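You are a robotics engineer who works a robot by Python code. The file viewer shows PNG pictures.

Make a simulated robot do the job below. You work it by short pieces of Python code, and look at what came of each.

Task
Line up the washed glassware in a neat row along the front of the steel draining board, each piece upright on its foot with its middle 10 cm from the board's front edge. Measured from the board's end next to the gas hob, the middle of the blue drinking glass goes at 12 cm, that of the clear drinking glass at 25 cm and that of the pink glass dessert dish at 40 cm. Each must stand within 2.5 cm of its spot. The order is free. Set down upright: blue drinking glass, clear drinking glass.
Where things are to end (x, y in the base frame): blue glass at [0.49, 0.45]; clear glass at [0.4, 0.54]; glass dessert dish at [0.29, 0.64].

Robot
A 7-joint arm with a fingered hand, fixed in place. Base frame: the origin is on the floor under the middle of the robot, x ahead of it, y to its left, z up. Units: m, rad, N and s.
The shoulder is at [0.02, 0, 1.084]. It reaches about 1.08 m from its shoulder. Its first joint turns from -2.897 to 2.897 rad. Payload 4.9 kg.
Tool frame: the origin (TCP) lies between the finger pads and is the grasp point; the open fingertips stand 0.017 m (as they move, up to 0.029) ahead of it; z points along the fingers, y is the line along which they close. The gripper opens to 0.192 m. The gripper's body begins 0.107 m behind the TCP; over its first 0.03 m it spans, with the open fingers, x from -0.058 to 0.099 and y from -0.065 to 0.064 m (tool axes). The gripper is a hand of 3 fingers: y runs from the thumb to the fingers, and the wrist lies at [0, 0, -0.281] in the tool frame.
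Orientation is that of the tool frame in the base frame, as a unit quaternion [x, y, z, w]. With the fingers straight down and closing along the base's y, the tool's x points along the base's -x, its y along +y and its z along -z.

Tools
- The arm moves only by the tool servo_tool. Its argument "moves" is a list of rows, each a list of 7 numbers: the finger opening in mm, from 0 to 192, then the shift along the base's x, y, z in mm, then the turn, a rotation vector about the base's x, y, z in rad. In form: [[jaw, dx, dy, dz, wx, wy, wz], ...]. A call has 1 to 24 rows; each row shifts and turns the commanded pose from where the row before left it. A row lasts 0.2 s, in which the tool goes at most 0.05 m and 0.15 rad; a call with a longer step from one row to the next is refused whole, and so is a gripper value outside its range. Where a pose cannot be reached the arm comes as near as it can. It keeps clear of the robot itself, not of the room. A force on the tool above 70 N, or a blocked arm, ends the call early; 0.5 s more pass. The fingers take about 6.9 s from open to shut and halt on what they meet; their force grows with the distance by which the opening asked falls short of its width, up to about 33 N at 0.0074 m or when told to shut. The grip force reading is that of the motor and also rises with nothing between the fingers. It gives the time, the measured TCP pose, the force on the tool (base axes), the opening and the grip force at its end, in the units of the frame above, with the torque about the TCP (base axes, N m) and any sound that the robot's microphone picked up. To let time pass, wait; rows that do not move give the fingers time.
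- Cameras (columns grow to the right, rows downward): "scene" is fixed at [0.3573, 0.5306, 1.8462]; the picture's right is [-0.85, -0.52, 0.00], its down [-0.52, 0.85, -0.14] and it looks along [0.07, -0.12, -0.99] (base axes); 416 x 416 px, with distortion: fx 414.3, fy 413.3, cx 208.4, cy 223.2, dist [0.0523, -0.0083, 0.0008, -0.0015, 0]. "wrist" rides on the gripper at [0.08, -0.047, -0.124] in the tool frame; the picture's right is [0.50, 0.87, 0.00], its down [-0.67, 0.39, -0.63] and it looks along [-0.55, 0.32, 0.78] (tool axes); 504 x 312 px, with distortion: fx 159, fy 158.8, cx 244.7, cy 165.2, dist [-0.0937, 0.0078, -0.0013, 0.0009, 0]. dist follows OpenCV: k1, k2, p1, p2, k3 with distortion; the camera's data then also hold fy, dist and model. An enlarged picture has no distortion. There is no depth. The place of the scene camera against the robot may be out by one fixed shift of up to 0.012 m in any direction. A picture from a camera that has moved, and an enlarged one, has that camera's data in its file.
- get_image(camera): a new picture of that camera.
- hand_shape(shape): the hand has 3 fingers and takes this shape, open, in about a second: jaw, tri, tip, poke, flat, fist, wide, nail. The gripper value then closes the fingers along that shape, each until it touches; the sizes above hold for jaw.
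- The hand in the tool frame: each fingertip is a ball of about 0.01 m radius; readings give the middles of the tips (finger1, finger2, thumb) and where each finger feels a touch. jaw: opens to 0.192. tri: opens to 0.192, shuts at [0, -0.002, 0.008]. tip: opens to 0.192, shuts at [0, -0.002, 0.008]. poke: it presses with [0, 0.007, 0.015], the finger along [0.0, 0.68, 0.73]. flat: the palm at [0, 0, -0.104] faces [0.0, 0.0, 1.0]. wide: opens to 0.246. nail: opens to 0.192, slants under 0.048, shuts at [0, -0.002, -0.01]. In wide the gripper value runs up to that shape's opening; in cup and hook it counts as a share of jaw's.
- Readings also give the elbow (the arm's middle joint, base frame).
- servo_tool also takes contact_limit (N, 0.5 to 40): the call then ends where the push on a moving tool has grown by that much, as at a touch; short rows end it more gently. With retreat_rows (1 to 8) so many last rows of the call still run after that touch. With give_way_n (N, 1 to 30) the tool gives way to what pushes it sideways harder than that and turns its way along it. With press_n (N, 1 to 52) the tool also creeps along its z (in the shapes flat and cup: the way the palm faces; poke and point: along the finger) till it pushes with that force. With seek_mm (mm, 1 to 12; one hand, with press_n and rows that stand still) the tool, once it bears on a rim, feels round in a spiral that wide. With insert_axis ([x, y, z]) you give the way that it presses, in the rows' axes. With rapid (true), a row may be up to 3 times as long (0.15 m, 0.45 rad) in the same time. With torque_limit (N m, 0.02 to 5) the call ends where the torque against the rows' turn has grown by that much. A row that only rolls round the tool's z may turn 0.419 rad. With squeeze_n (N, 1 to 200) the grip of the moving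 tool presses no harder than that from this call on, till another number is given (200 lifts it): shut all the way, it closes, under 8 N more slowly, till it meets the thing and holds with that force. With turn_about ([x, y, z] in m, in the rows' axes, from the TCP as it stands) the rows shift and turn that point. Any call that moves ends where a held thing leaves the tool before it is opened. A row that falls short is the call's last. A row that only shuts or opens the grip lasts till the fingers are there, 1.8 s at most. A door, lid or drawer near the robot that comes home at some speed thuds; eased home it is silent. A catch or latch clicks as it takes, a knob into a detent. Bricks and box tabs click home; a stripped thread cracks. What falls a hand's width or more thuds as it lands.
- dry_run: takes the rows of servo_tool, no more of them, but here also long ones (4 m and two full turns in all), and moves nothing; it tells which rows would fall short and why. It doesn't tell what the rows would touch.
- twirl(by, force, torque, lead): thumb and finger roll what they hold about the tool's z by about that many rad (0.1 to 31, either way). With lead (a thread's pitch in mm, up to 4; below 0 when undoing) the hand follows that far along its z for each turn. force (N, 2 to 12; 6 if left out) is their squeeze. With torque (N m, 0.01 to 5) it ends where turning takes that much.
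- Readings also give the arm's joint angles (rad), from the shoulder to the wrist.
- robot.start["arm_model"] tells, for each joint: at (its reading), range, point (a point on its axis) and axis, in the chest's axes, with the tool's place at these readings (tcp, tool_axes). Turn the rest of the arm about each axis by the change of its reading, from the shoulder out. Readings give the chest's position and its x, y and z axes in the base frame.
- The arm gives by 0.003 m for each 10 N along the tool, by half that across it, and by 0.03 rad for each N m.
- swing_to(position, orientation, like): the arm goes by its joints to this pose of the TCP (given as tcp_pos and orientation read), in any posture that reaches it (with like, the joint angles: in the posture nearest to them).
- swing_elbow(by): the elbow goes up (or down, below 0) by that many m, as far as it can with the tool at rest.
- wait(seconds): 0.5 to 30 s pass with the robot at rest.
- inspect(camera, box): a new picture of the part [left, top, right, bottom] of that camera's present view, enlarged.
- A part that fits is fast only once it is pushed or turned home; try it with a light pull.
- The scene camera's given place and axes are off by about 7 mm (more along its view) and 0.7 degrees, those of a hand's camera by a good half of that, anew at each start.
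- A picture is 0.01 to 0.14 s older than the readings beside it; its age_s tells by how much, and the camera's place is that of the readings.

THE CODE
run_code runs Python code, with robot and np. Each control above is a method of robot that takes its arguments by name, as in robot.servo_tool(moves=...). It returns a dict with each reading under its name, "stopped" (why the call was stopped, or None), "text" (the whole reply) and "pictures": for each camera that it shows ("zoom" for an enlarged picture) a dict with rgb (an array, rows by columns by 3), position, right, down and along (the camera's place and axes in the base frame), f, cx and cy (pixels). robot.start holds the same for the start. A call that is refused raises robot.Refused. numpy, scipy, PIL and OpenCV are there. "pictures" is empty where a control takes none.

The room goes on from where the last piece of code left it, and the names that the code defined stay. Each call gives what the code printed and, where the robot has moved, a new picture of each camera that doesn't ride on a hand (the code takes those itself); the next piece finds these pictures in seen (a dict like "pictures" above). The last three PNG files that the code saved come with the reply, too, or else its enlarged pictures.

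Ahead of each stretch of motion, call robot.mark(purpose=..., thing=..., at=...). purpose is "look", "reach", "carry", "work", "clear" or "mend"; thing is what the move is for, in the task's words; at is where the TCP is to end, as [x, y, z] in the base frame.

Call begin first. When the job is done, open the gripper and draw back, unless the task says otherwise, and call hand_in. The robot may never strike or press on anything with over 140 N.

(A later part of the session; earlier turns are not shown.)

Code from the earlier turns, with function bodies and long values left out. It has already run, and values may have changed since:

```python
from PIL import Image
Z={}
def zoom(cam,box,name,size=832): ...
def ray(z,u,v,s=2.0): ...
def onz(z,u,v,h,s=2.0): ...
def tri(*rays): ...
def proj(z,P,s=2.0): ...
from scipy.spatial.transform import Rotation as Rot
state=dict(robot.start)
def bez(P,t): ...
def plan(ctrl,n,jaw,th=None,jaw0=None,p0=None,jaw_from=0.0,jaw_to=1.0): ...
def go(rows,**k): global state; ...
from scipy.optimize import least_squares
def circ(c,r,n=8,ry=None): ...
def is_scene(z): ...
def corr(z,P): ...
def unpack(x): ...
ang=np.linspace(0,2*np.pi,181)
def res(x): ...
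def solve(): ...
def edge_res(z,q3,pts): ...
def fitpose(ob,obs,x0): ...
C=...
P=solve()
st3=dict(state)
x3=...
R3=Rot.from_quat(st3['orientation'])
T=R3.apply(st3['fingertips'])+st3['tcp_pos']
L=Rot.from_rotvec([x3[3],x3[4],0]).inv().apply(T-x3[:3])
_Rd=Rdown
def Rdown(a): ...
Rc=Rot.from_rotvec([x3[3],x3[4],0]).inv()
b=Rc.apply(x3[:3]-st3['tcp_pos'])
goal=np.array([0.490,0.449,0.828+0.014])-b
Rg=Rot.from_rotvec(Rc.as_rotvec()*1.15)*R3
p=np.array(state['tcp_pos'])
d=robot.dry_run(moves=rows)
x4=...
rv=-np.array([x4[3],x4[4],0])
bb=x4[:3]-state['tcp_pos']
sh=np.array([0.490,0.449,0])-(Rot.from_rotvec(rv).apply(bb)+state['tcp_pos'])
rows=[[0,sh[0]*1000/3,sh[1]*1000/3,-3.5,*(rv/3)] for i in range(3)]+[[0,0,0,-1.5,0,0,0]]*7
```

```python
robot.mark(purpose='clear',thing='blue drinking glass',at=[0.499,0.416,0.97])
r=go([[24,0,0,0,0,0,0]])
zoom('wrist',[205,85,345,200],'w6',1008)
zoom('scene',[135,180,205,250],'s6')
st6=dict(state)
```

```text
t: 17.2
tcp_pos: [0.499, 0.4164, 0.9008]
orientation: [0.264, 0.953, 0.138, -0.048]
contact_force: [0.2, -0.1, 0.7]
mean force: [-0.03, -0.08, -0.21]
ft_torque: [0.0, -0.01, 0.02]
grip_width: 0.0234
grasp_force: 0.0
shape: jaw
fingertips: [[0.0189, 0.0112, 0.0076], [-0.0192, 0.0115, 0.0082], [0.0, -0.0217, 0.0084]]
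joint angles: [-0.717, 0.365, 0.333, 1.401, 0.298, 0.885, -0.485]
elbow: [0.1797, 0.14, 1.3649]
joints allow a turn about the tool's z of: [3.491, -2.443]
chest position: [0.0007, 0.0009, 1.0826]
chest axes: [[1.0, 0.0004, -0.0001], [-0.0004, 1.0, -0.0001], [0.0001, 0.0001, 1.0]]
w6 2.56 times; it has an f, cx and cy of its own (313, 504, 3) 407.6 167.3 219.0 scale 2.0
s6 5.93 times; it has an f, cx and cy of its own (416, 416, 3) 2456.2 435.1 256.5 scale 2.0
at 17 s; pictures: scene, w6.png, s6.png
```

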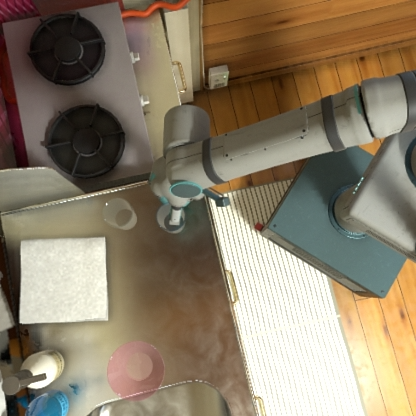

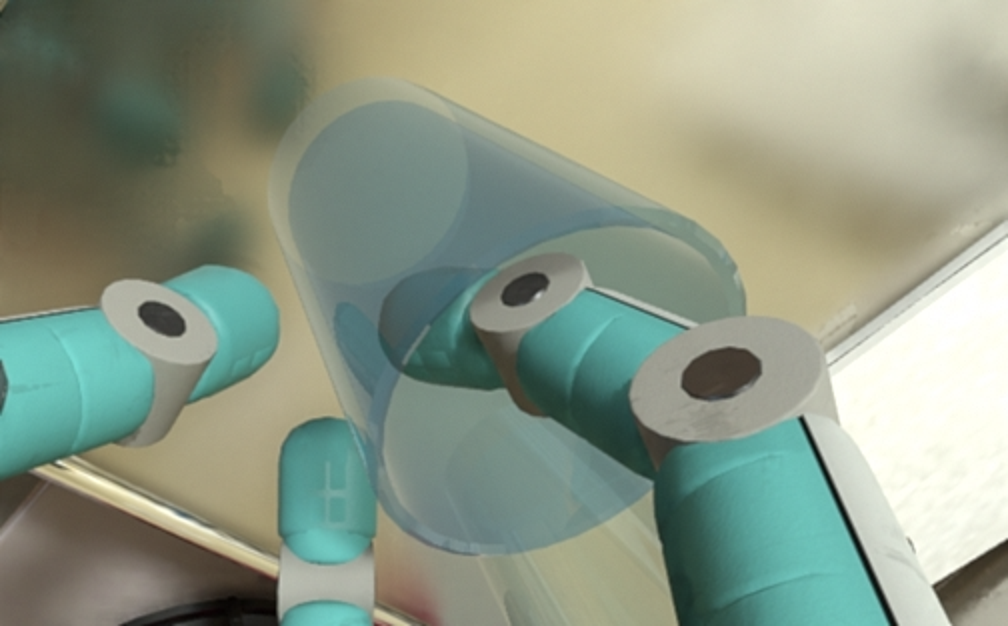

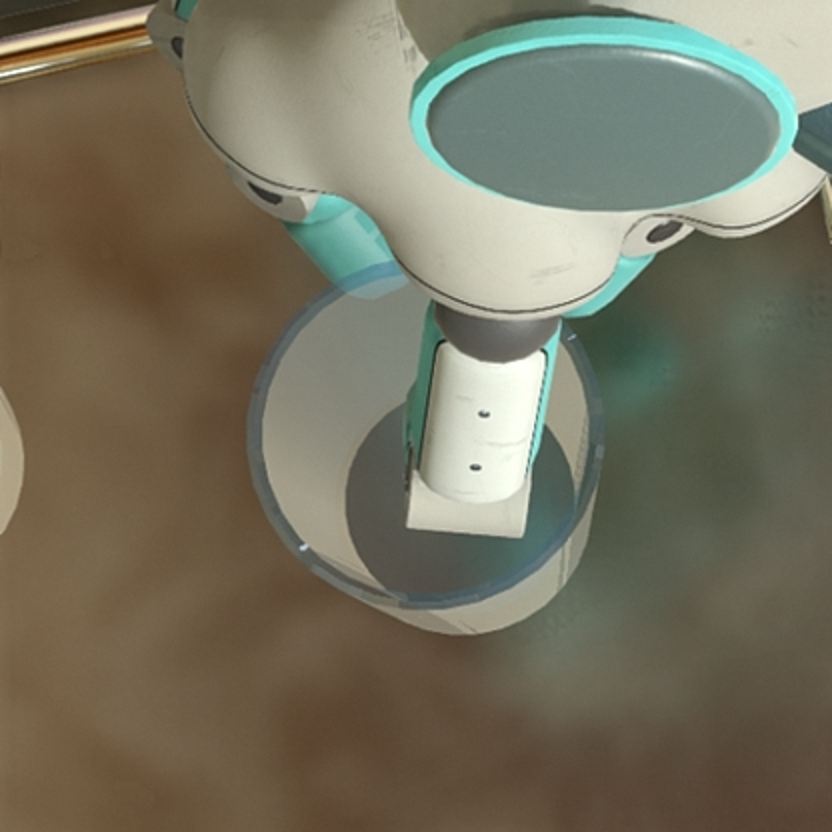

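```python
x6=fitpose('blue',[('s6','rim',[(247,430),(605,430),(425,610),(302,560),(300,305),(553,556)]),('s6','base',[(462,635),(400,617),(550,598)]),
 ('w6','rim',[(495,556),(395,518),(746,300),(718,238),(630,207),(600,530)]),('w6','base',[(378,77),(268,185),(290,128)])],[0.49,0.45,0.83])
print('guard',onz(corr(Z['guard'],P),505,378,0.835))
OC=(-4,8,41)
p=np.array(state['tcp_pos'])
up=[[24,0,0,6,0,0,0],[24,0,0,14,0,0,0],[24,0,0,18,0,0,0],[24,1,0,17,0,0,0],[24,3,2,12,0,0,0]]
p1=p+np.sum(np.array(up)[:,1:4],0)/1000
pre=np.array([0.5935,0.502,0.965])
n=14
pts=np.array([bez([p1,p1+[0.02,0.016,0.025],pre+[-0.01,-0.008,0.03],pre],t) for t in np.linspace(0,1,n+1)])
rv=(Rdown(OC)*Rot.from_quat(state['orientation']).inv()).as_rotvec()
s=(1-np.cos(np.linspace(0,np.pi,n+1)))/2
rows=up+[[98.0,*map(float,(pts[i+1]-pts[i])*1000),*map(float,rv*(s[i+1]-s[i]))] for i in range(n)]
d=robot.dry_run(moves=rows+[[98,0,0,-65,0,0,0]]); print(d['text'])
if 'every row is in reach' in d['text']:
    robot.mark(purpose='reach',thing='clear drinking glass',at=[0.594,0.5025,0.9])
    r=go(rows)
    zoom('wrist',[175,80,315,190],'w7',1008)
    st7=dict(state)
    w=robot.get_image(camera='wrist')['pictures']['wrist']
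    Image.fromarray(w['rgb']).resize((1008,624),Image.BICUBIC).save('b.png')
```

```text
base [0.4884 0.4464 0.8311] lean deg [-0.3716  0.0938] rim [0.4886 0.447  0.9285] rms 1.6101888122490378
guard [0.7104 0.5016 0.835 ]
every row is in reach
fingertips at the last pose, as now bent (base frame): [[0.575, 0.514, 0.892], [0.613, 0.511, 0.896], [0.592, 0.48, 0.891]]
t: 21.4
tcp_pos: [0.5919, 0.5018, 0.9649]
orientation: [0.032, 0.997, 0.044, 0.053]
contact_force: [0.0, 0.2, 0.9]
ft_torque: [-0.03, 0.02, -0.01]
grip_width: 0.097
grasp_force: 0.1
shape: jaw
fingertips: [[0.0505, 0.0297, 0.008], [-0.0513, 0.029, 0.0069], [0.0006, -0.0593, 0.0086]]
joint angles: [-0.817, 0.799, 0.127, 0.846, -0.023, 1.232, -0.684]
elbow: [0.2239, 0.2163, 1.2867]
joints allow a turn about the tool's z of: [3.665, -2.269]
chest position: [0.0007, 0.0009, 1.0826]
chest axes: [[1.0, 0.0004, -0.0001], [-0.0004, 1.0, -0.0001], [0.0001, 0.0001, 1.0]]
w7 2.72 times; it has an f, cx and cy of its own (313, 504, 3) 432.9 251.4 243.3 scale 2.0
at 21 s; pictures: scene, w7.png, b.png
```

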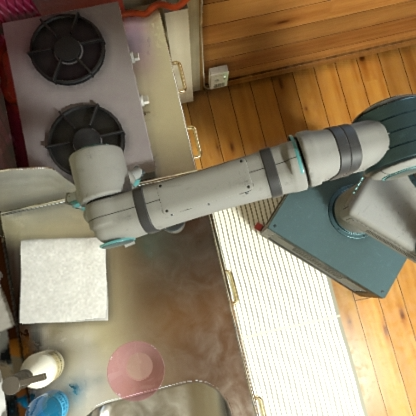

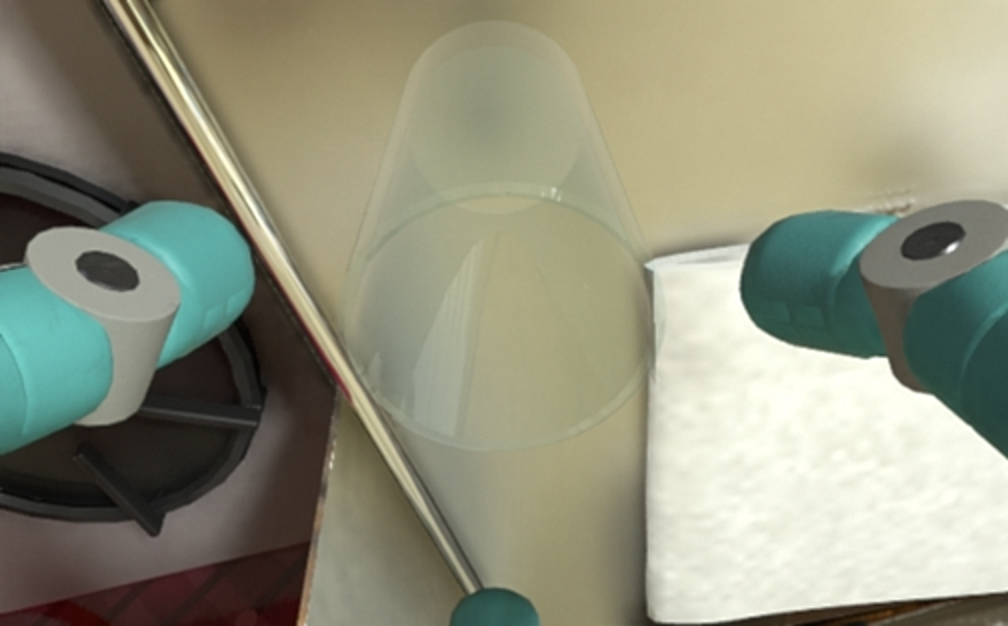

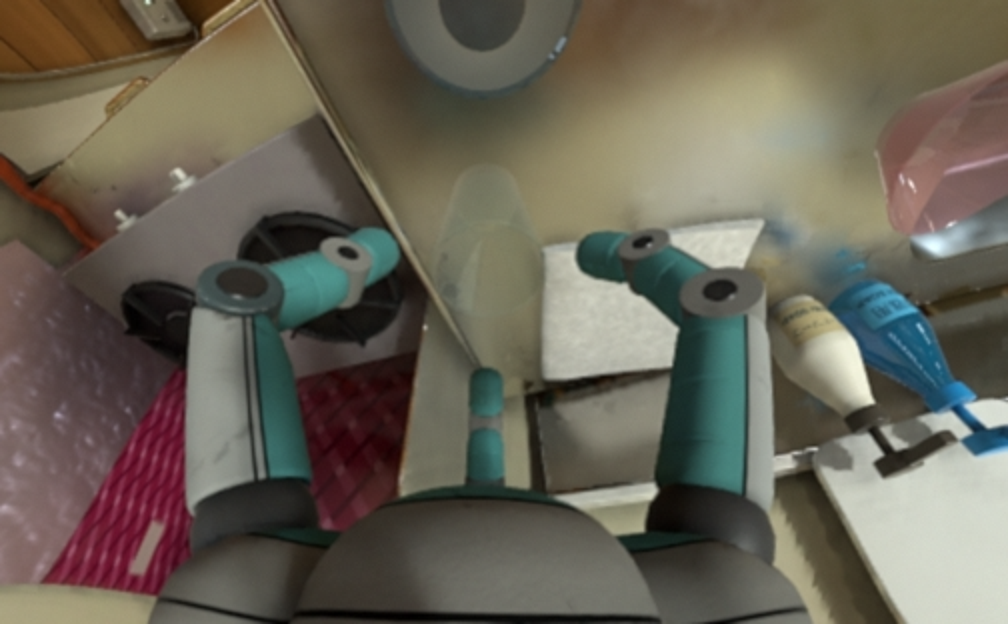

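```python
x7=fitpose('clear',[('w7','rim',[(340,325),(657,305),(500,182),(495,450),(385,420),(610,415),(400,212),(600,211)]),('w7','base',[(493,19),(440,37),(555,42),(412,72)])],[0.594,0.502,0.83])
c=x7[:3]+Rot.from_rotvec([x7[3],x7[4],0]).apply([0,0,0.068])
assert np.linalg.norm(c[:2]-[0.594,0.5025])<0.006
g=np.array([c[0],c[1],0.896])-0.008*Rdown(OC).as_matrix()[:,2]
print(g)
rows,W=plan([[g[0],g[1],0.95],g],5,92,th=OC)
r=go(rows)
zoom('wrist',[175,85,315,205],'w8a',1008)
if r['stopped'] is None and 'touch' not in r:
    r=go([[60,0,0,0,0,0,0]],squeeze_n=10)
zoom('wrist',[175,85,315,205],'w8',1008)
st8=dict(state)
```

```text
base [0.5944 0.503  0.8299] lean deg [0.3655 0.3702] rim [0.5951 0.5024 0.9276] rms 2.5652921342194563
[0.594  0.5019 0.9039]
t: 22.8
tcp_pos: [0.5953, 0.5003, 0.9037]
orientation: [0.037, 0.997, 0.047, 0.05]
contact_force: [-0.2, 0.1, -0.5]
ft_torque: [-0.01, -0.04, -0.03]
grip_width: 0.0918
grasp_force: 0.1
shape: jaw
fingertips: [[0.0479, 0.0275, 0.0071], [-0.0481, 0.0282, 0.0072], [-0.0003, -0.0547, 0.0074]]
joint angles: [-0.812, 0.82, 0.176, 0.881, -0.014, 1.124, -0.681]
elbow: [0.2305, 0.2209, 1.2698]
joints allow a turn about the tool's z of: [3.665, -2.269]
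chest position: [0.0007, 0.0009, 1.0826]
chest axes: [[1.0, 0.0004, -0.0001], [-0.0004, 1.0, -0.0001], [0.0001, 0.0001, 1.0]]
w8a 2.50 times; it has an f, cx and cy of its own (313, 504, 3) 398.1 251.5 209.8 scale 2.0
t: 24.3
tcp_pos: [0.5954, 0.5004, 0.9041]
orientation: [0.037, 0.997, 0.047, 0.05]
contact_force: [0.1, -0.3, 1.6]
mean force: [-0.21, 0.21, -0.11]
ft_torque: [-0.01, 0.02, -0.02]
grip_width: 0.0612
grasp_force: 8.7
shape: jaw
fingertips: [[0.0322, 0.0187, 0.0069], [-0.0316, 0.018, 0.0058], [-0.0005, -0.0381, 0.0072]]
touch: [[0.0255, 0.0148, 0.0057], [-0.0253, 0.0157, 0.0048], [0.0022, -0.0312, 0.0066]]
joint angles: [-0.812, 0.82, 0.175, 0.881, -0.016, 1.126, -0.681]
elbow: [0.2305, 0.2209, 1.2698]
joints allow a turn about the tool's z of: [3.665, -2.269]
chest position: [0.0007, 0.0009, 1.0826]
chest axes: [[1.0, 0.0004, -0.0001], [-0.0004, 1.0, -0.0001], [0.0001, 0.0001, 1.0]]
w8 2.50 times; it has an f, cx and cy of its own (313, 504, 3) 398.1 251.5 209.8 scale 2.0
at 24 s; pictures: scene, w8a.png, w8.png
```

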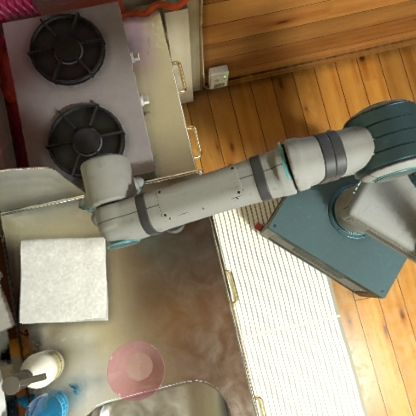

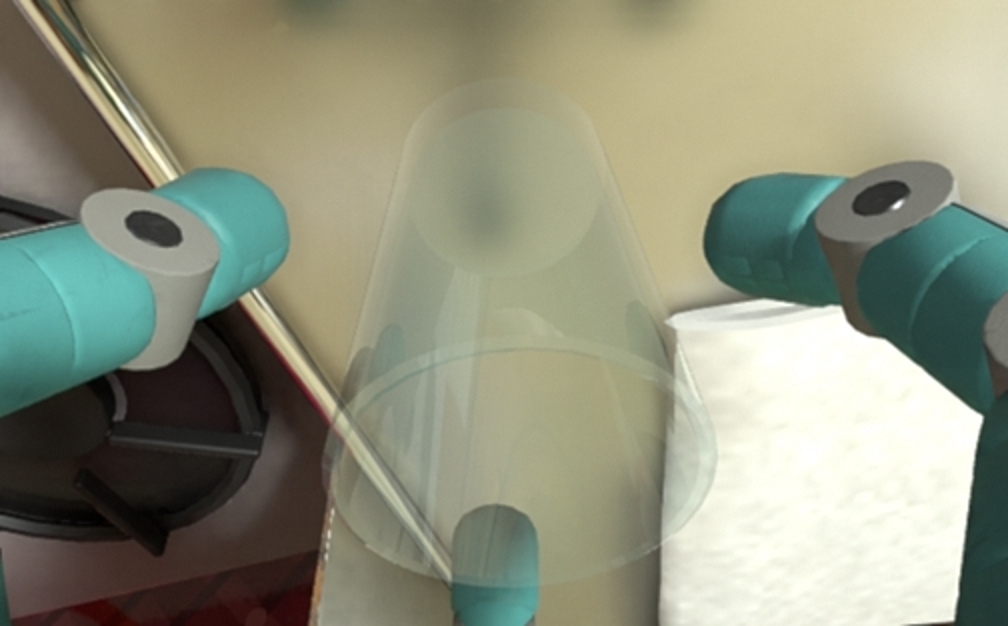

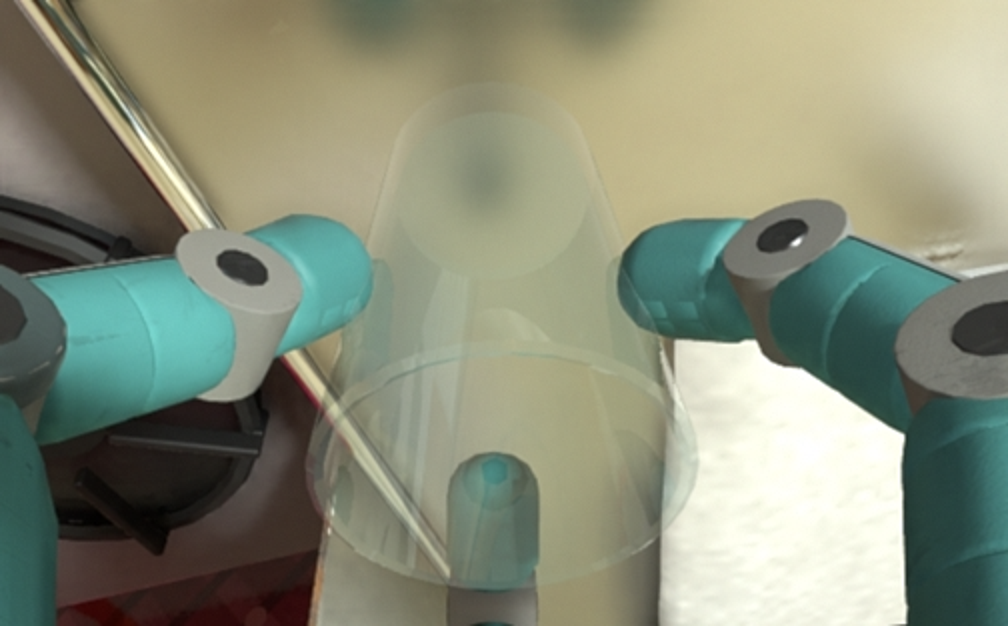

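```python
x8=fitpose('clear',[('w8','rim',[(305,470),(698,458),(500,340),(370,555),(640,548),(370,370),(630,367),(560,581)]),('w8','base',[(490,82),(435,97),(550,100),(402,130)])],[0.594,0.502,0.83])
off=x8[:3]-np.array(state['tcp_pos'])
goal=np.array([0.397,0.539,x8[2]+0.010])-off
robot.mark(purpose='carry',thing='clear drinking glass',at=[float(v) for v in goal-[0,0,0.01]])
r=go([[60,0,0,4,0,0,0],[60,0,0,8,0,0,0],[60,0,1,6,0,0,0]])
zoom('wrist',[175,85,315,205],'w9a',1008)
ok=r['stopped'] is None and r['grasp_force']>5 and all(t is not None and t!='-' for t in r.get('touch',[None]))
print(ok,r.get('touch'))
if ok:
    p=np.array(state['tcp_pos'])
    rows,W=plan([[0.588,0.535,0.955],[0.52,0.635,0.95],[0.405,0.56,0.955],goal],13,60)
    r=go(rows)
zoom('wrist',[175,85,315,205],'w9',1008)
```

```text
base [0.596  0.5012 0.8302] lean deg [0.4248 0.0268] rim [0.5961 0.5005 0.9279] rms 1.3498339451819732
t: 25.4
tcp_pos: [0.5946, 0.5017, 0.9226]
orientation: [0.037, 0.997, 0.047, 0.05]
contact_force: [-0.8, 0.2, -1.4]
ft_torque: [0.0, 0.02, -0.01]
grip_width: 0.0621
grasp_force: 10.3
shape: jaw
fingertips: [[0.0326, 0.018, 0.0063], [-0.0322, 0.0193, 0.0053], [-0.0005, -0.0381, 0.0072]]
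touch: [[0.0259, 0.0155, 0.0068], [-0.0248, 0.016, 0.0049], [0.0019, -0.0305, 0.0064]]
joint angles: [-0.813, 0.817, 0.161, 0.867, -0.016, 1.157, -0.679]
elbow: [0.23, 0.2194, 1.2777]
joints allow a turn about the tool's z of: [3.665, -2.269]
chest position: [0.0007, 0.0009, 1.0826]
chest axes: [[1.0, 0.0004, -0.0001], [-0.0004, 1.0, -0.0001], [0.0001, 0.0001, 1.0]]
w9a 2.50 times; it has an f, cx and cy of its own (313, 504, 3) 398.1 251.5 209.8 scale 2.0
True [[0.0259, 0.0155, 0.0068], [-0.0248, 0.016, 0.0049], [0.0019, -0.0305, 0.0064]]
t: 28.5
tcp_pos: [0.3959, 0.5394, 0.9137]
orientation: [0.037, 0.997, 0.047, 0.052]
contact_force: [0.2, -0.2, -1.3]
ft_torque: [-0.01, 0.01, -0.04]
grip_width: 0.0618
grasp_force: 8.7
shape: jaw
fingertips: [[0.0333, 0.0199, 0.0077], [-0.0337, 0.0187, 0.0077], [0.0007, -0.0389, 0.0067]]
touch: [[0.0256, 0.0159, 0.0076], [-0.0246, 0.0167, 0.0054], [0.0031, -0.0305, 0.0071]]
joint angles: [-1.087, 0.41, 0.335, 1.323, -0.063, 0.944, -0.377]
elbow: [0.1251, 0.197, 1.3554]
joints allow a turn about the tool's z of: [3.316, -2.618]
chest position: [0.0006, 0.0009, 1.0826]
chest axes: [[1.0, 0.0004, 0.0], [-0.0004, 1.0, -0.0001], [0.0, 0.0001, 1.0]]
w9 2.50 times; it has an f, cx and cy of its own (313, 504, 3) 398.1 251.5 209.8 scale 2.0
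at 28 s; pictures: scene, w9a.png, w9.png
```

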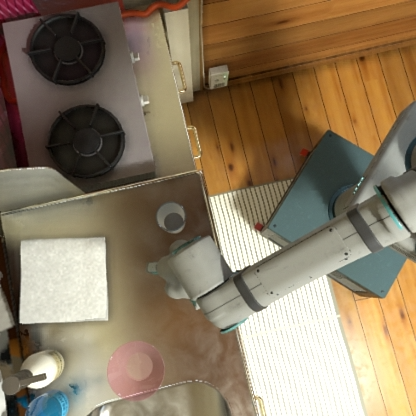

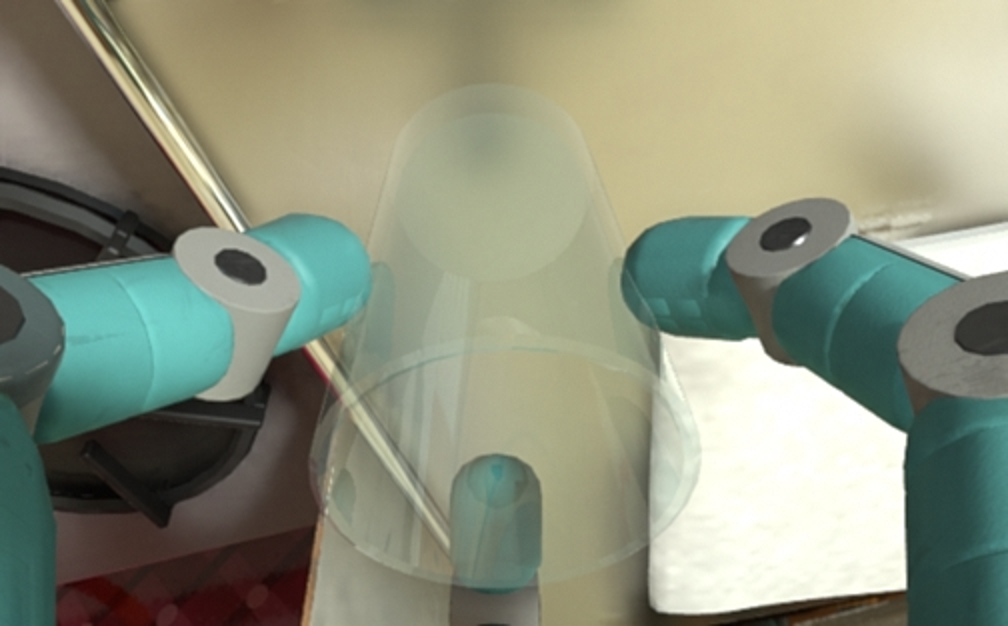

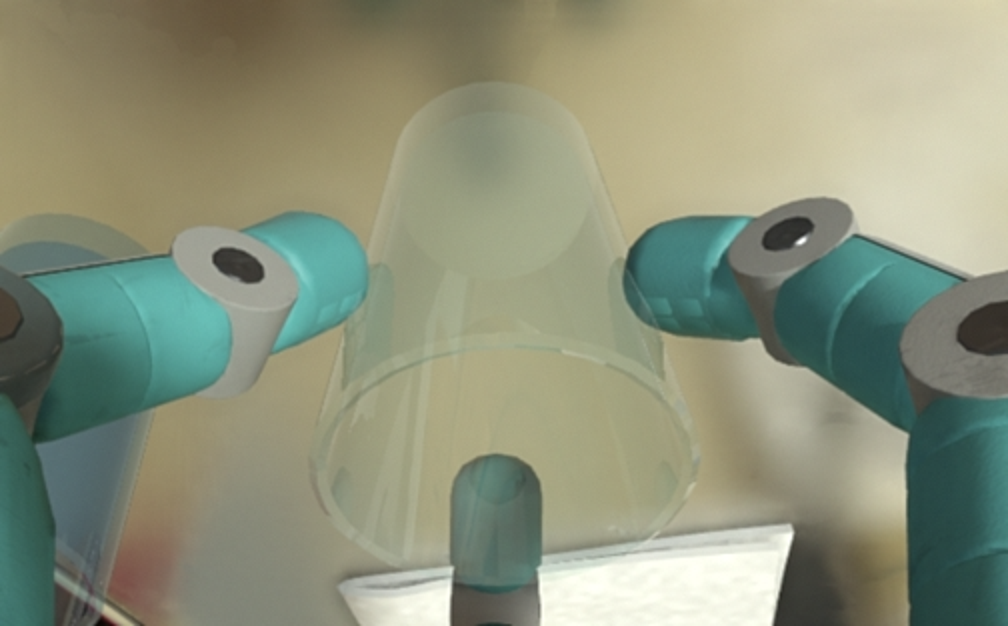

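```python
r=go([[60,0.2,-0.4,-3.5,0,0,0]]*2+[[60,0,0,-1.5,0,0,0]]*4,contact_limit=2.5)
if r['tcp_pos'][2]<0.9055:
    robot.mark(purpose='clear',thing='clear drinking glass',at=[0.396,0.539,0.965])
    r=go([[88,0,0,0,0,0,0]])
zoom('wrist',[175,85,315,205],'w10',1008)
w=robot.get_image(camera='wrist')['pictures']['wrist']
Image.fromarray(w['rgb']).resize((1008,624),Image.BICUBIC).save('b.png')
```

```text
t: 30.2
tcp_pos: [0.3977, 0.5386, 0.9055]
orientation: [0.037, 0.997, 0.046, 0.05]
contact_force: [0.2, -0.2, -0.1]
ft_torque: [0.01, 0.05, -0.03]
grip_width: 0.0619
grasp_force: 6.0
shape: jaw
fingertips: [[0.0333, 0.0199, 0.0077], [-0.0321, 0.0195, 0.0066], [-0.0004, -0.038, 0.0066]]
touch: [[0.0257, 0.016, 0.0073], [-0.0245, 0.0172, 0.0043], [0.0018, -0.0311, 0.0071]]
joint angles: [-1.086, 0.421, 0.342, 1.323, -0.063, 0.93, -0.379]
elbow: [0.1257, 0.2022, 1.3506]
joints allow a turn about the tool's z of: [3.316, -2.618]
chest position: [0.0006, 0.0009, 1.0826]
chest axes: [[1.0, 0.0004, 0.0], [-0.0004, 1.0, -0.0001], [0.0, 0.0001, 1.0]]
stopped in row 6: the force on the tool changed by as much as was asked; the commanded pose now lies on the row's line, as far along as the tool got
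w10 2.50 times; it has an f, cx and cy of its own (313, 504, 3) 398.1 251.5 209.8 scale 2.0
at 30 s; pictures: scene, w10.png, b.png
```

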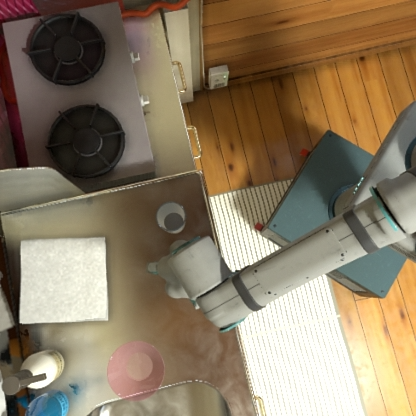

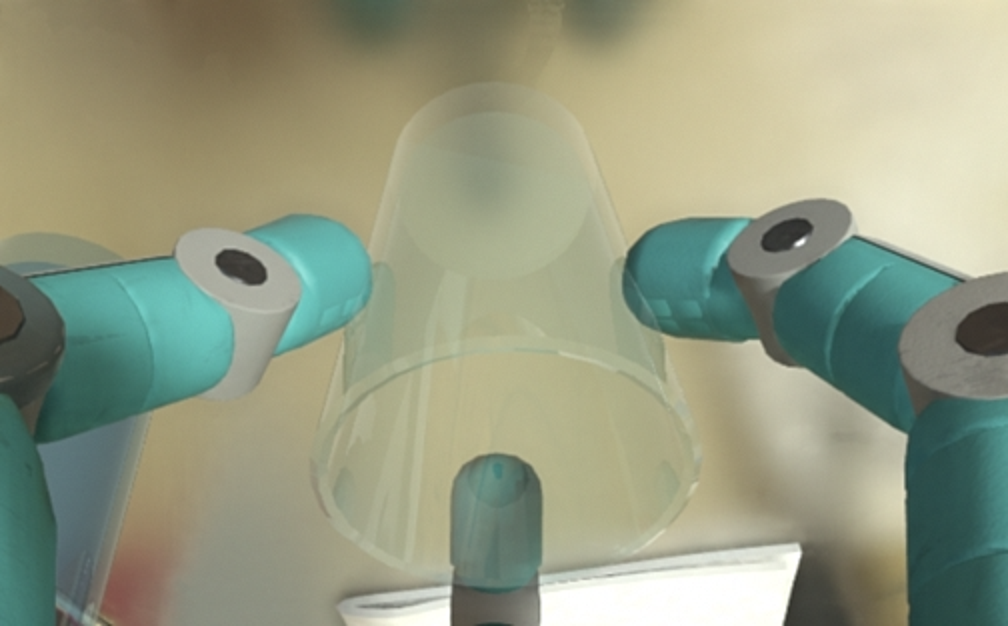

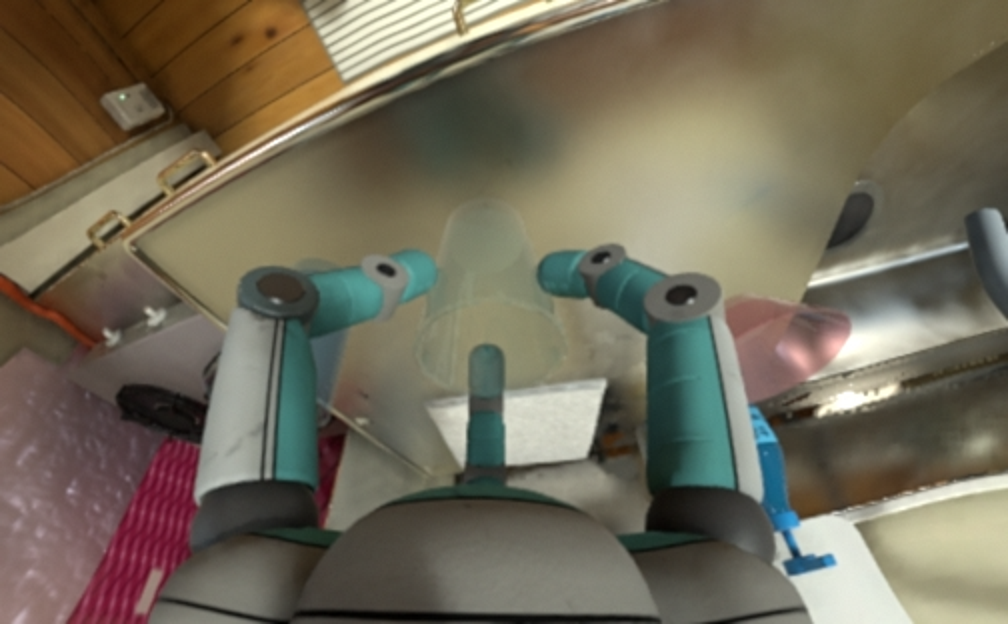

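```python
robot.mark(purpose='clear',thing='clear drinking glass',at=[0.398,0.541,0.965])
r=go([[88,0,0,0,0,0,0]])
zoom('wrist',[175,85,315,205],'w10',1008)
assert 'touch' not in r
az=np.degrees(np.arctan2(0.774-0.0009,0.373-0.0206)); u=np.array([np.cos(np.radians(az)),np.sin(np.radians(az)),0])
OD=(az+180-270,17,az)
p=np.array(state['tcp_pos'])
up=[[92,0,0,7,0,0,0],[98,0,0,16,0,0,0],[104,0,0,20,0,0,0],[140,0,3,19,0,0,0]]
p1=p+np.sum(np.array(up)[:,1:4],0)/1000
pre=np.array([0.373,0.774,0.94])-0.018*u
n=12
tt=np.linspace(0,1,n+1); tt=tt+0.5*tt**2*(1-tt)
pts=np.array([bez([p1,p1+[-0.002,0.035,0.05],pre+[-0.005,-0.05,0.065],pre],t) for t in tt])
rv=(Rdown(OD)*Rot.from_quat(state['orientation']).inv()).as_rotvec()
s=(1-np.cos(np.linspace(0,np.pi,n+1)))/2
rows=up+[[140.0,*map(float,(pts[i+1]-pts[i])*1000),*map(float,rv*(s[i+1]-s[i]))] for i in range(n)]
print(pts)
d=robot.dry_run(moves=rows+[[140,float(26*u[0]),float(26*u[1]),-70,0,0,0]]); print(d['text'])
if 'every row is in reach' in d['text']:
    robot.mark(purpose='reach',thing='pink glass dessert dish',at=[0.376,0.781,0.87])
    r=go(rows)
    zoom('wrist',[155,60,335,215],'w11',1008)
    st11=dict(state)
    w=robot.get_image(camera='wrist')['pictures']['wrist']
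    Image.fromarray(w['rgb']).resize((1008,624),Image.BICUBIC).save('b.png')
```

```text
t: 31.4
tcp_pos: [0.396, 0.5386, 0.9058]
orientation: [0.037, 0.997, 0.048, 0.051]
contact_force: [0.1, 0.2, 0.8]
mean force: [-0.12, -0.01, 0.21]
ft_torque: [0.0, -0.03, -0.04]
grip_width: 0.0873
grasp_force: 0.1
shape: jaw
fingertips: [[0.0476, 0.027, 0.0081], [-0.0461, 0.0266, 0.0078], [0.0005, -0.0531, 0.0075]]
joint angles: [-1.086, 0.417, 0.342, 1.326, -0.063, 0.927, -0.377]
elbow: [0.1268, 0.198, 1.3518]
joints allow a turn about the tool's z of: [3.316, -2.618]
chest position: [0.0006, 0.0009, 1.0826]
chest axes: [[1.0, 0.0004, 0.0], [-0.0004, 1.0, -0.0001], [0.0, 0.0001, 1.0]]
w10 2.50 times; it has an f, cx and cy of its own (313, 504, 3) 398.1 251.5 209.8 scale 2.0
[[0.396  0.5416 0.9678]
 [0.3948 0.5527 0.9794]
 [0.3923 0.5685 0.9886]
 [0.3887 0.5882 0.9949]
 [0.3844 0.611  0.9981]
 [0.3797 0.6355 0.9978]
 [0.3752 0.6603 0.9945]
 [0.3713 0.684  0.9883]
 [0.3682 0.7055 0.9798]
 [0.3662 0.7238 0.9699]
 [0.3652 0.7387 0.9593]
 [0.3651 0.7498 0.9491]
 [0.3655 0.7576 0.94  ]]
every row is in reach
fingertips at the last pose, as now bent (base frame): [[0.346, 0.826, 0.869], [0.431, 0.787, 0.869], [0.358, 0.737, 0.846]]
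t: 35.1
tcp_pos: [0.3658, 0.7573, 0.9392]
orientation: [0.211, 0.966, 0.144, 0.034]
contact_force: [0.4, -0.3, 0.2]
ft_torque: [-0.03, 0.01, 0.0]
grip_width: 0.1355
grasp_force: 0.2
shape: jaw
fingertips: [[0.0689, 0.0383, 0.008], [-0.0689, 0.0396, 0.0082], [0.0004, -0.0793, 0.0087]]
joint angles: [-1.234, 0.951, 0.11, 0.688, -0.037, 1.094, 0.105]
elbow: [0.1273, 0.3051, 1.2438]
joints allow a turn about the tool's z of: [2.793, -2.967]
chest position: [0.0006, 0.0009, 1.0826]
chest axes: [[1.0, 0.0004, 0.0], [-0.0004, 1.0, -0.0001], [0.0, 0.0001, 1.0]]
w11 1.88 times; it has an f, cx and cy of its own (313, 504, 3) 299.4 251.8 214.2 scale 2.0
at 35 s; pictures: scene, w10.png, w11.png, b.png
```

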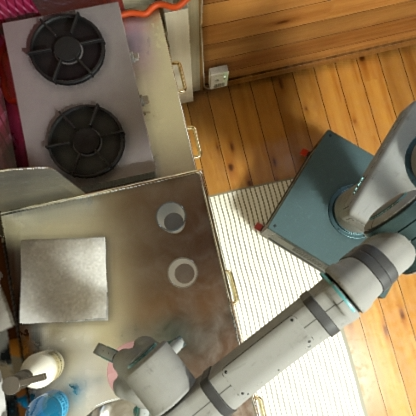

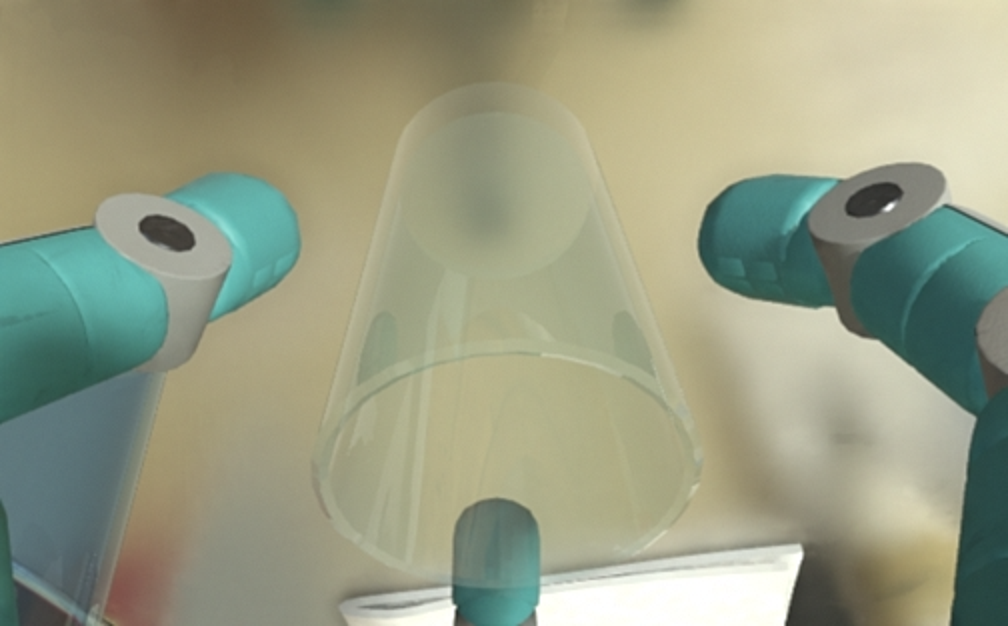

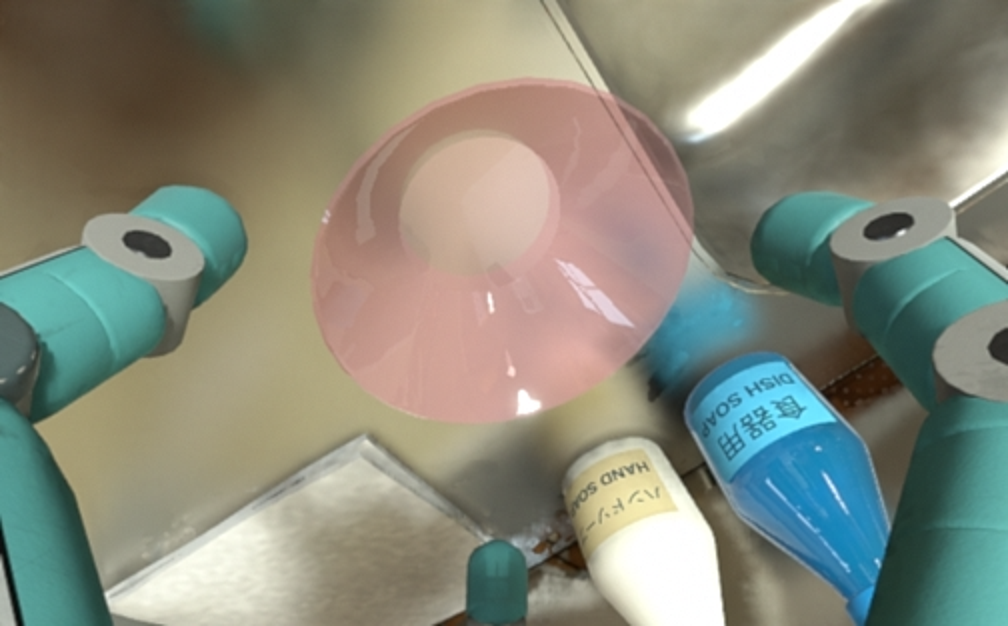

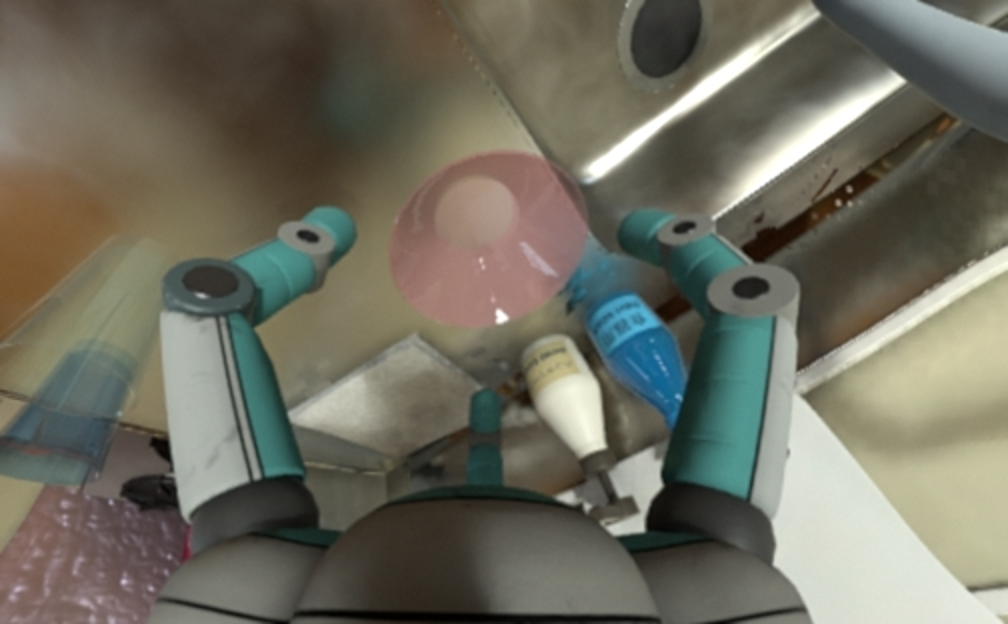

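```python
o11=[('w11','rim',[(310,275),(342,368),(400,408),(480,424),(580,396),(655,330),(694,220),(670,138),(608,92),(530,77),(440,100),(355,165)]),('w11','base',[(482,129),(430,147),(403,190)])]
x11=fitpose('pink',o11,[0.373,0.774,0.83])
C+=[(im,'pink',k,pp) for im,k,pp in o11]
C+=[('w7','clear','rim',[(340,325),(657,305),(500,182),(495,450),(385,420),(610,415),(400,212),(600,211)]),('w7','clear','base',[(493,19),(440,37),(555,42),(412,72)])]
P=solve()
from PIL import ImageDraw
def overlay(im,ob,name):
    I=Image.fromarray(Z[im]['rgb']); I=I.resize((I.width*2,I.height*2),Image.BICUBIC); D=ImageDraw.Draw(I); o=P[ob]
    for t in np.linspace(0,1,5):
        rad=o[4]+(o[3]-o[4])*t
        q=proj(corr(Z[im],P),np.stack([o[0]+rad*np.cos(ang),o[1]+rad*np.sin(ang),P['h'][0]+o[2]*t+0*ang],1))
        D.line([tuple(v) for v in q],fill=(0,0,255))
    I.save(name)
overlay('wpink','pink','o1.png'); overlay('w2pink','pink','o2.png'); overlay('w11','pink','o3.png')
```

```text
base [0.372  0.775  0.8308] lean deg [-0.0791  0.1115] rim [0.3721 0.7751 0.8855] rms 0.9369355727010077
sc [ 0.0069  0.0027 -0.0022 -0.0017  0.0096 -0.0131] +- [0.0038 0.0031 0.0016 0.0031 0.0039 0.0016]
wc [ 0.0017  0.0007  0.0003 -0.0007  0.0018 -0.0087] +- [0.0007 0.001  0.0011 0.0015 0.001  0.0012]
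h [0.8292] +- [0.0015]
blue [0.4429 0.6161 0.098  0.0339 0.0272] +- [0.0009 0.0007 0.0012 0.0002 0.0005]
clear [0.5937 0.503  0.0989 0.0336 0.0273] +- [0.0007 0.0007 0.0009 0.0002 0.0005]
pink [0.3723 0.7758 0.055  0.0637 0.0299] +- [0.0009 0.0008 0.0006 0.0002 0.0002]
cl1 [0.6117 0.5669 0.8328] +- [0.0013 0.001  0.0019]
cl2 [0.6625 0.8388 0.8379] +- [0.0018 0.0015 0.0027]
cl3 [0.7758 0.6808 0.8341] +- [0.0019 0.0012 0.0024]
cor [0.5044 0.3091 0.8285] +- [0.001  0.0012 0.0017]
rms 1.0119003540549767 3.9323158124611175
at 35 s; pictures: o1.png, o2.png, o3.png
```

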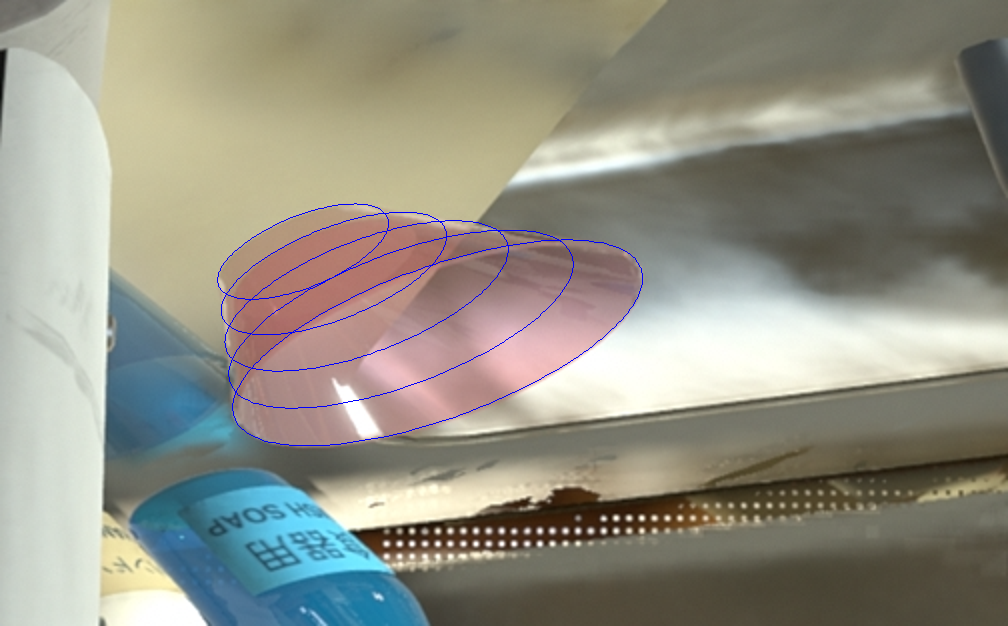

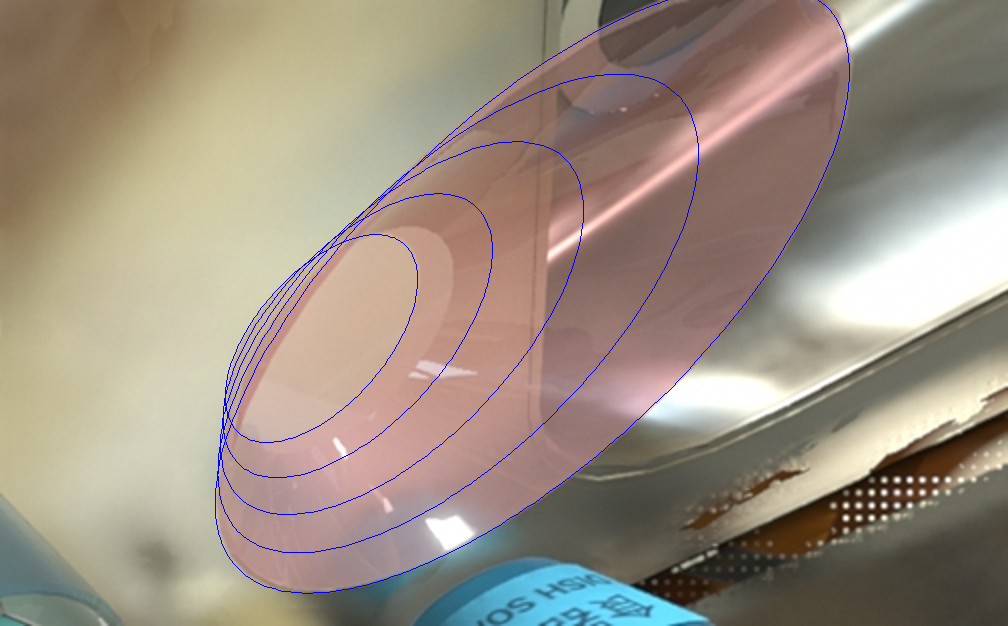

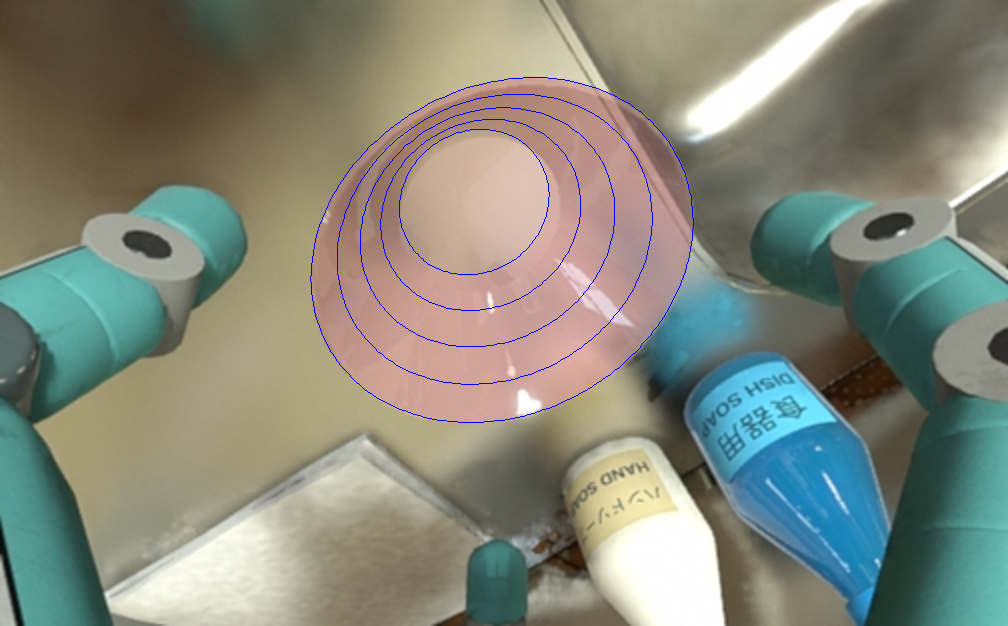

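```python
dc=np.array([0.3722,0.7754,0.830]); H=0.055; r0,r1=0.0299,0.0637
def cone_d(q):
    a=np.array([np.linalg.norm(q[:2]-dc[:2]),q[2]-dc[2]]); A=np.array([r0,0]);B=np.array([r1,H])
    t=np.clip((a-A)@(B-A)/((B-A)@(B-A)),0,1); e=a-(A+t*(B-A))
    return np.linalg.norm(e)*(np.sign(e[0]) if t<1 else 1)
def tips(p,R,w):
    rho=w/2+0.0095
    return R.apply([[rho*.866,rho*.5,0.0078],[-rho*.866,rho*.5,0.0078],[0,-rho,0.0078]])+p
RD=Rdown(OD)
s=least_squares(lambda x:[cone_d(t)-0.009 for t in tips(x[:3],RD,x[3])]+[tips(x[:3],RD,x[3])[2,2]-0.844],[0.375,0.78,0.87,0.11],x_scale=0.01)
gd,wd=s.x[:3],s.x[3]; print(gd,wd,tips(gd,RD,wd))
rows,W=plan([dc+[0,0,0.075]-0.009*u,gd+[0,0,0.003]],7,140,th=OD)
rows[-1][0]=132.0
for p_,q in zip(W[1:],rows):
    T=tips(p_,RD,q[0]/1000); print(p_,[round(cone_d(t)-0.01,4) for t in T],round(T[2,2]-0.84,4))
print(robot.dry_run(moves=rows+[[126,0,0,-3,0,0,0]])['text'])
```

```text
[0.3752 0.7819 0.8693] 0.10328106355205562 [[0.34   0.8325 0.8708]
 [0.4364 0.7886 0.8708]
 [0.3518 0.7308 0.844 ]]
[0.3662 0.7587 0.9344] [np.float64(0.0441), np.float64(0.0446), np.float64(0.0235)] 0.0637
[0.3673 0.7622 0.9232] [np.float64(0.0333), np.float64(0.0337), np.float64(0.0152)] 0.0524
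[0.3687 0.7663 0.9112] [np.float64(0.0223), np.float64(0.0227), np.float64(0.0103)] 0.0405
[0.3704 0.7707 0.8993] [np.float64(0.0128), np.float64(0.0131), np.float64(0.0115)] 0.0286
[0.3723 0.7753 0.8876] [np.float64(0.0073), np.float64(0.0075), np.float64(0.0133)] 0.0169
[0.3743 0.7799 0.8768] [np.float64(0.0091), np.float64(0.0091), np.float64(0.0147)] 0.0061
[0.3752 0.7819 0.8723] [np.float64(0.0084), np.float64(0.0084), np.float64(0.0113)] 0.0028
every row is in reach
fingertips at the last pose, as now bent (base frame): [[0.33, 0.846, 0.873], [0.456, 0.79, 0.873], [0.346, 0.715, 0.838]]
at 35 s; pictures: scene
```

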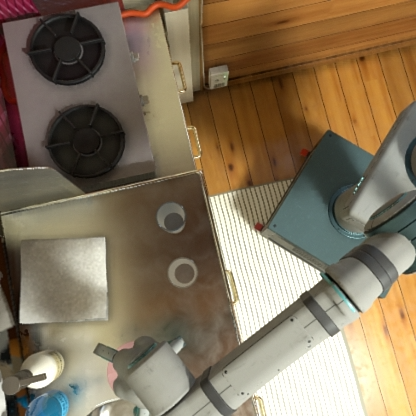

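```python
rows,W=plan([dc+[0,0,0.075]-0.009*u,gd+[0,0,0.005]],7,140,th=OD)
rows[-1][0]=134.0
rows+=[[100,0,0,-1.5,0,0,0],[100,0,0,-1.5,0,0,0],[100,0,0,-1,0,0,0],[100,0,0,-1,0,0,0]]+[[100,0,0,0,0,0,0]]*3
r=go(rows,squeeze_n=8)
zoom('wrist',[140,65,350,240],'w12',1008)
st12=dict(state)
T=Rot.from_quat(state['orientation']).apply(state['fingertips'])+state['tcp_pos']; print(T,[cone_d(t) for t in T])
```

```text
t: 38.0
tcp_pos: [0.3753, 0.7814, 0.869]
orientation: [0.207, 0.967, 0.146, 0.03]
contact_force: [-0.9, -0.4, 0.3]
mean force: [0.0, 0.18, -0.72]
ft_torque: [0.0, -0.02, 0.0]
grip_width: 0.1008
grasp_force: 0.0
shape: jaw
fingertips: [[0.0522, 0.0301, 0.008], [-0.0525, 0.0293, 0.0075], [-0.0001, -0.0598, 0.0082]]
joint angles: [-1.23, 1.185, 0.051, 0.515, -0.026, 1.093, 0.089]
elbow: [0.139, 0.3307, 1.174]
joints allow a turn about the tool's z of: [2.793, -2.967]
chest position: [0.0006, 0.001, 1.0826]
chest axes: [[1.0, 0.0004, 0.0], [-0.0004, 1.0, -0.0001], [0.0, 0.0001, 1.0]]
w12 1.64 times; it has an f, cx and cy of its own (313, 504, 3) 261.4 251.9 179.9 scale 2.0
[[0.3404 0.8311 0.8704]
 [0.4356 0.7875 0.8703]
 [0.3529 0.7314 0.8435]] [np.float64(0.00807853947277039), np.float64(0.008364825343900253), np.float64(0.00831973154801297)]
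at 38 s; pictures: scene, w12.png
```

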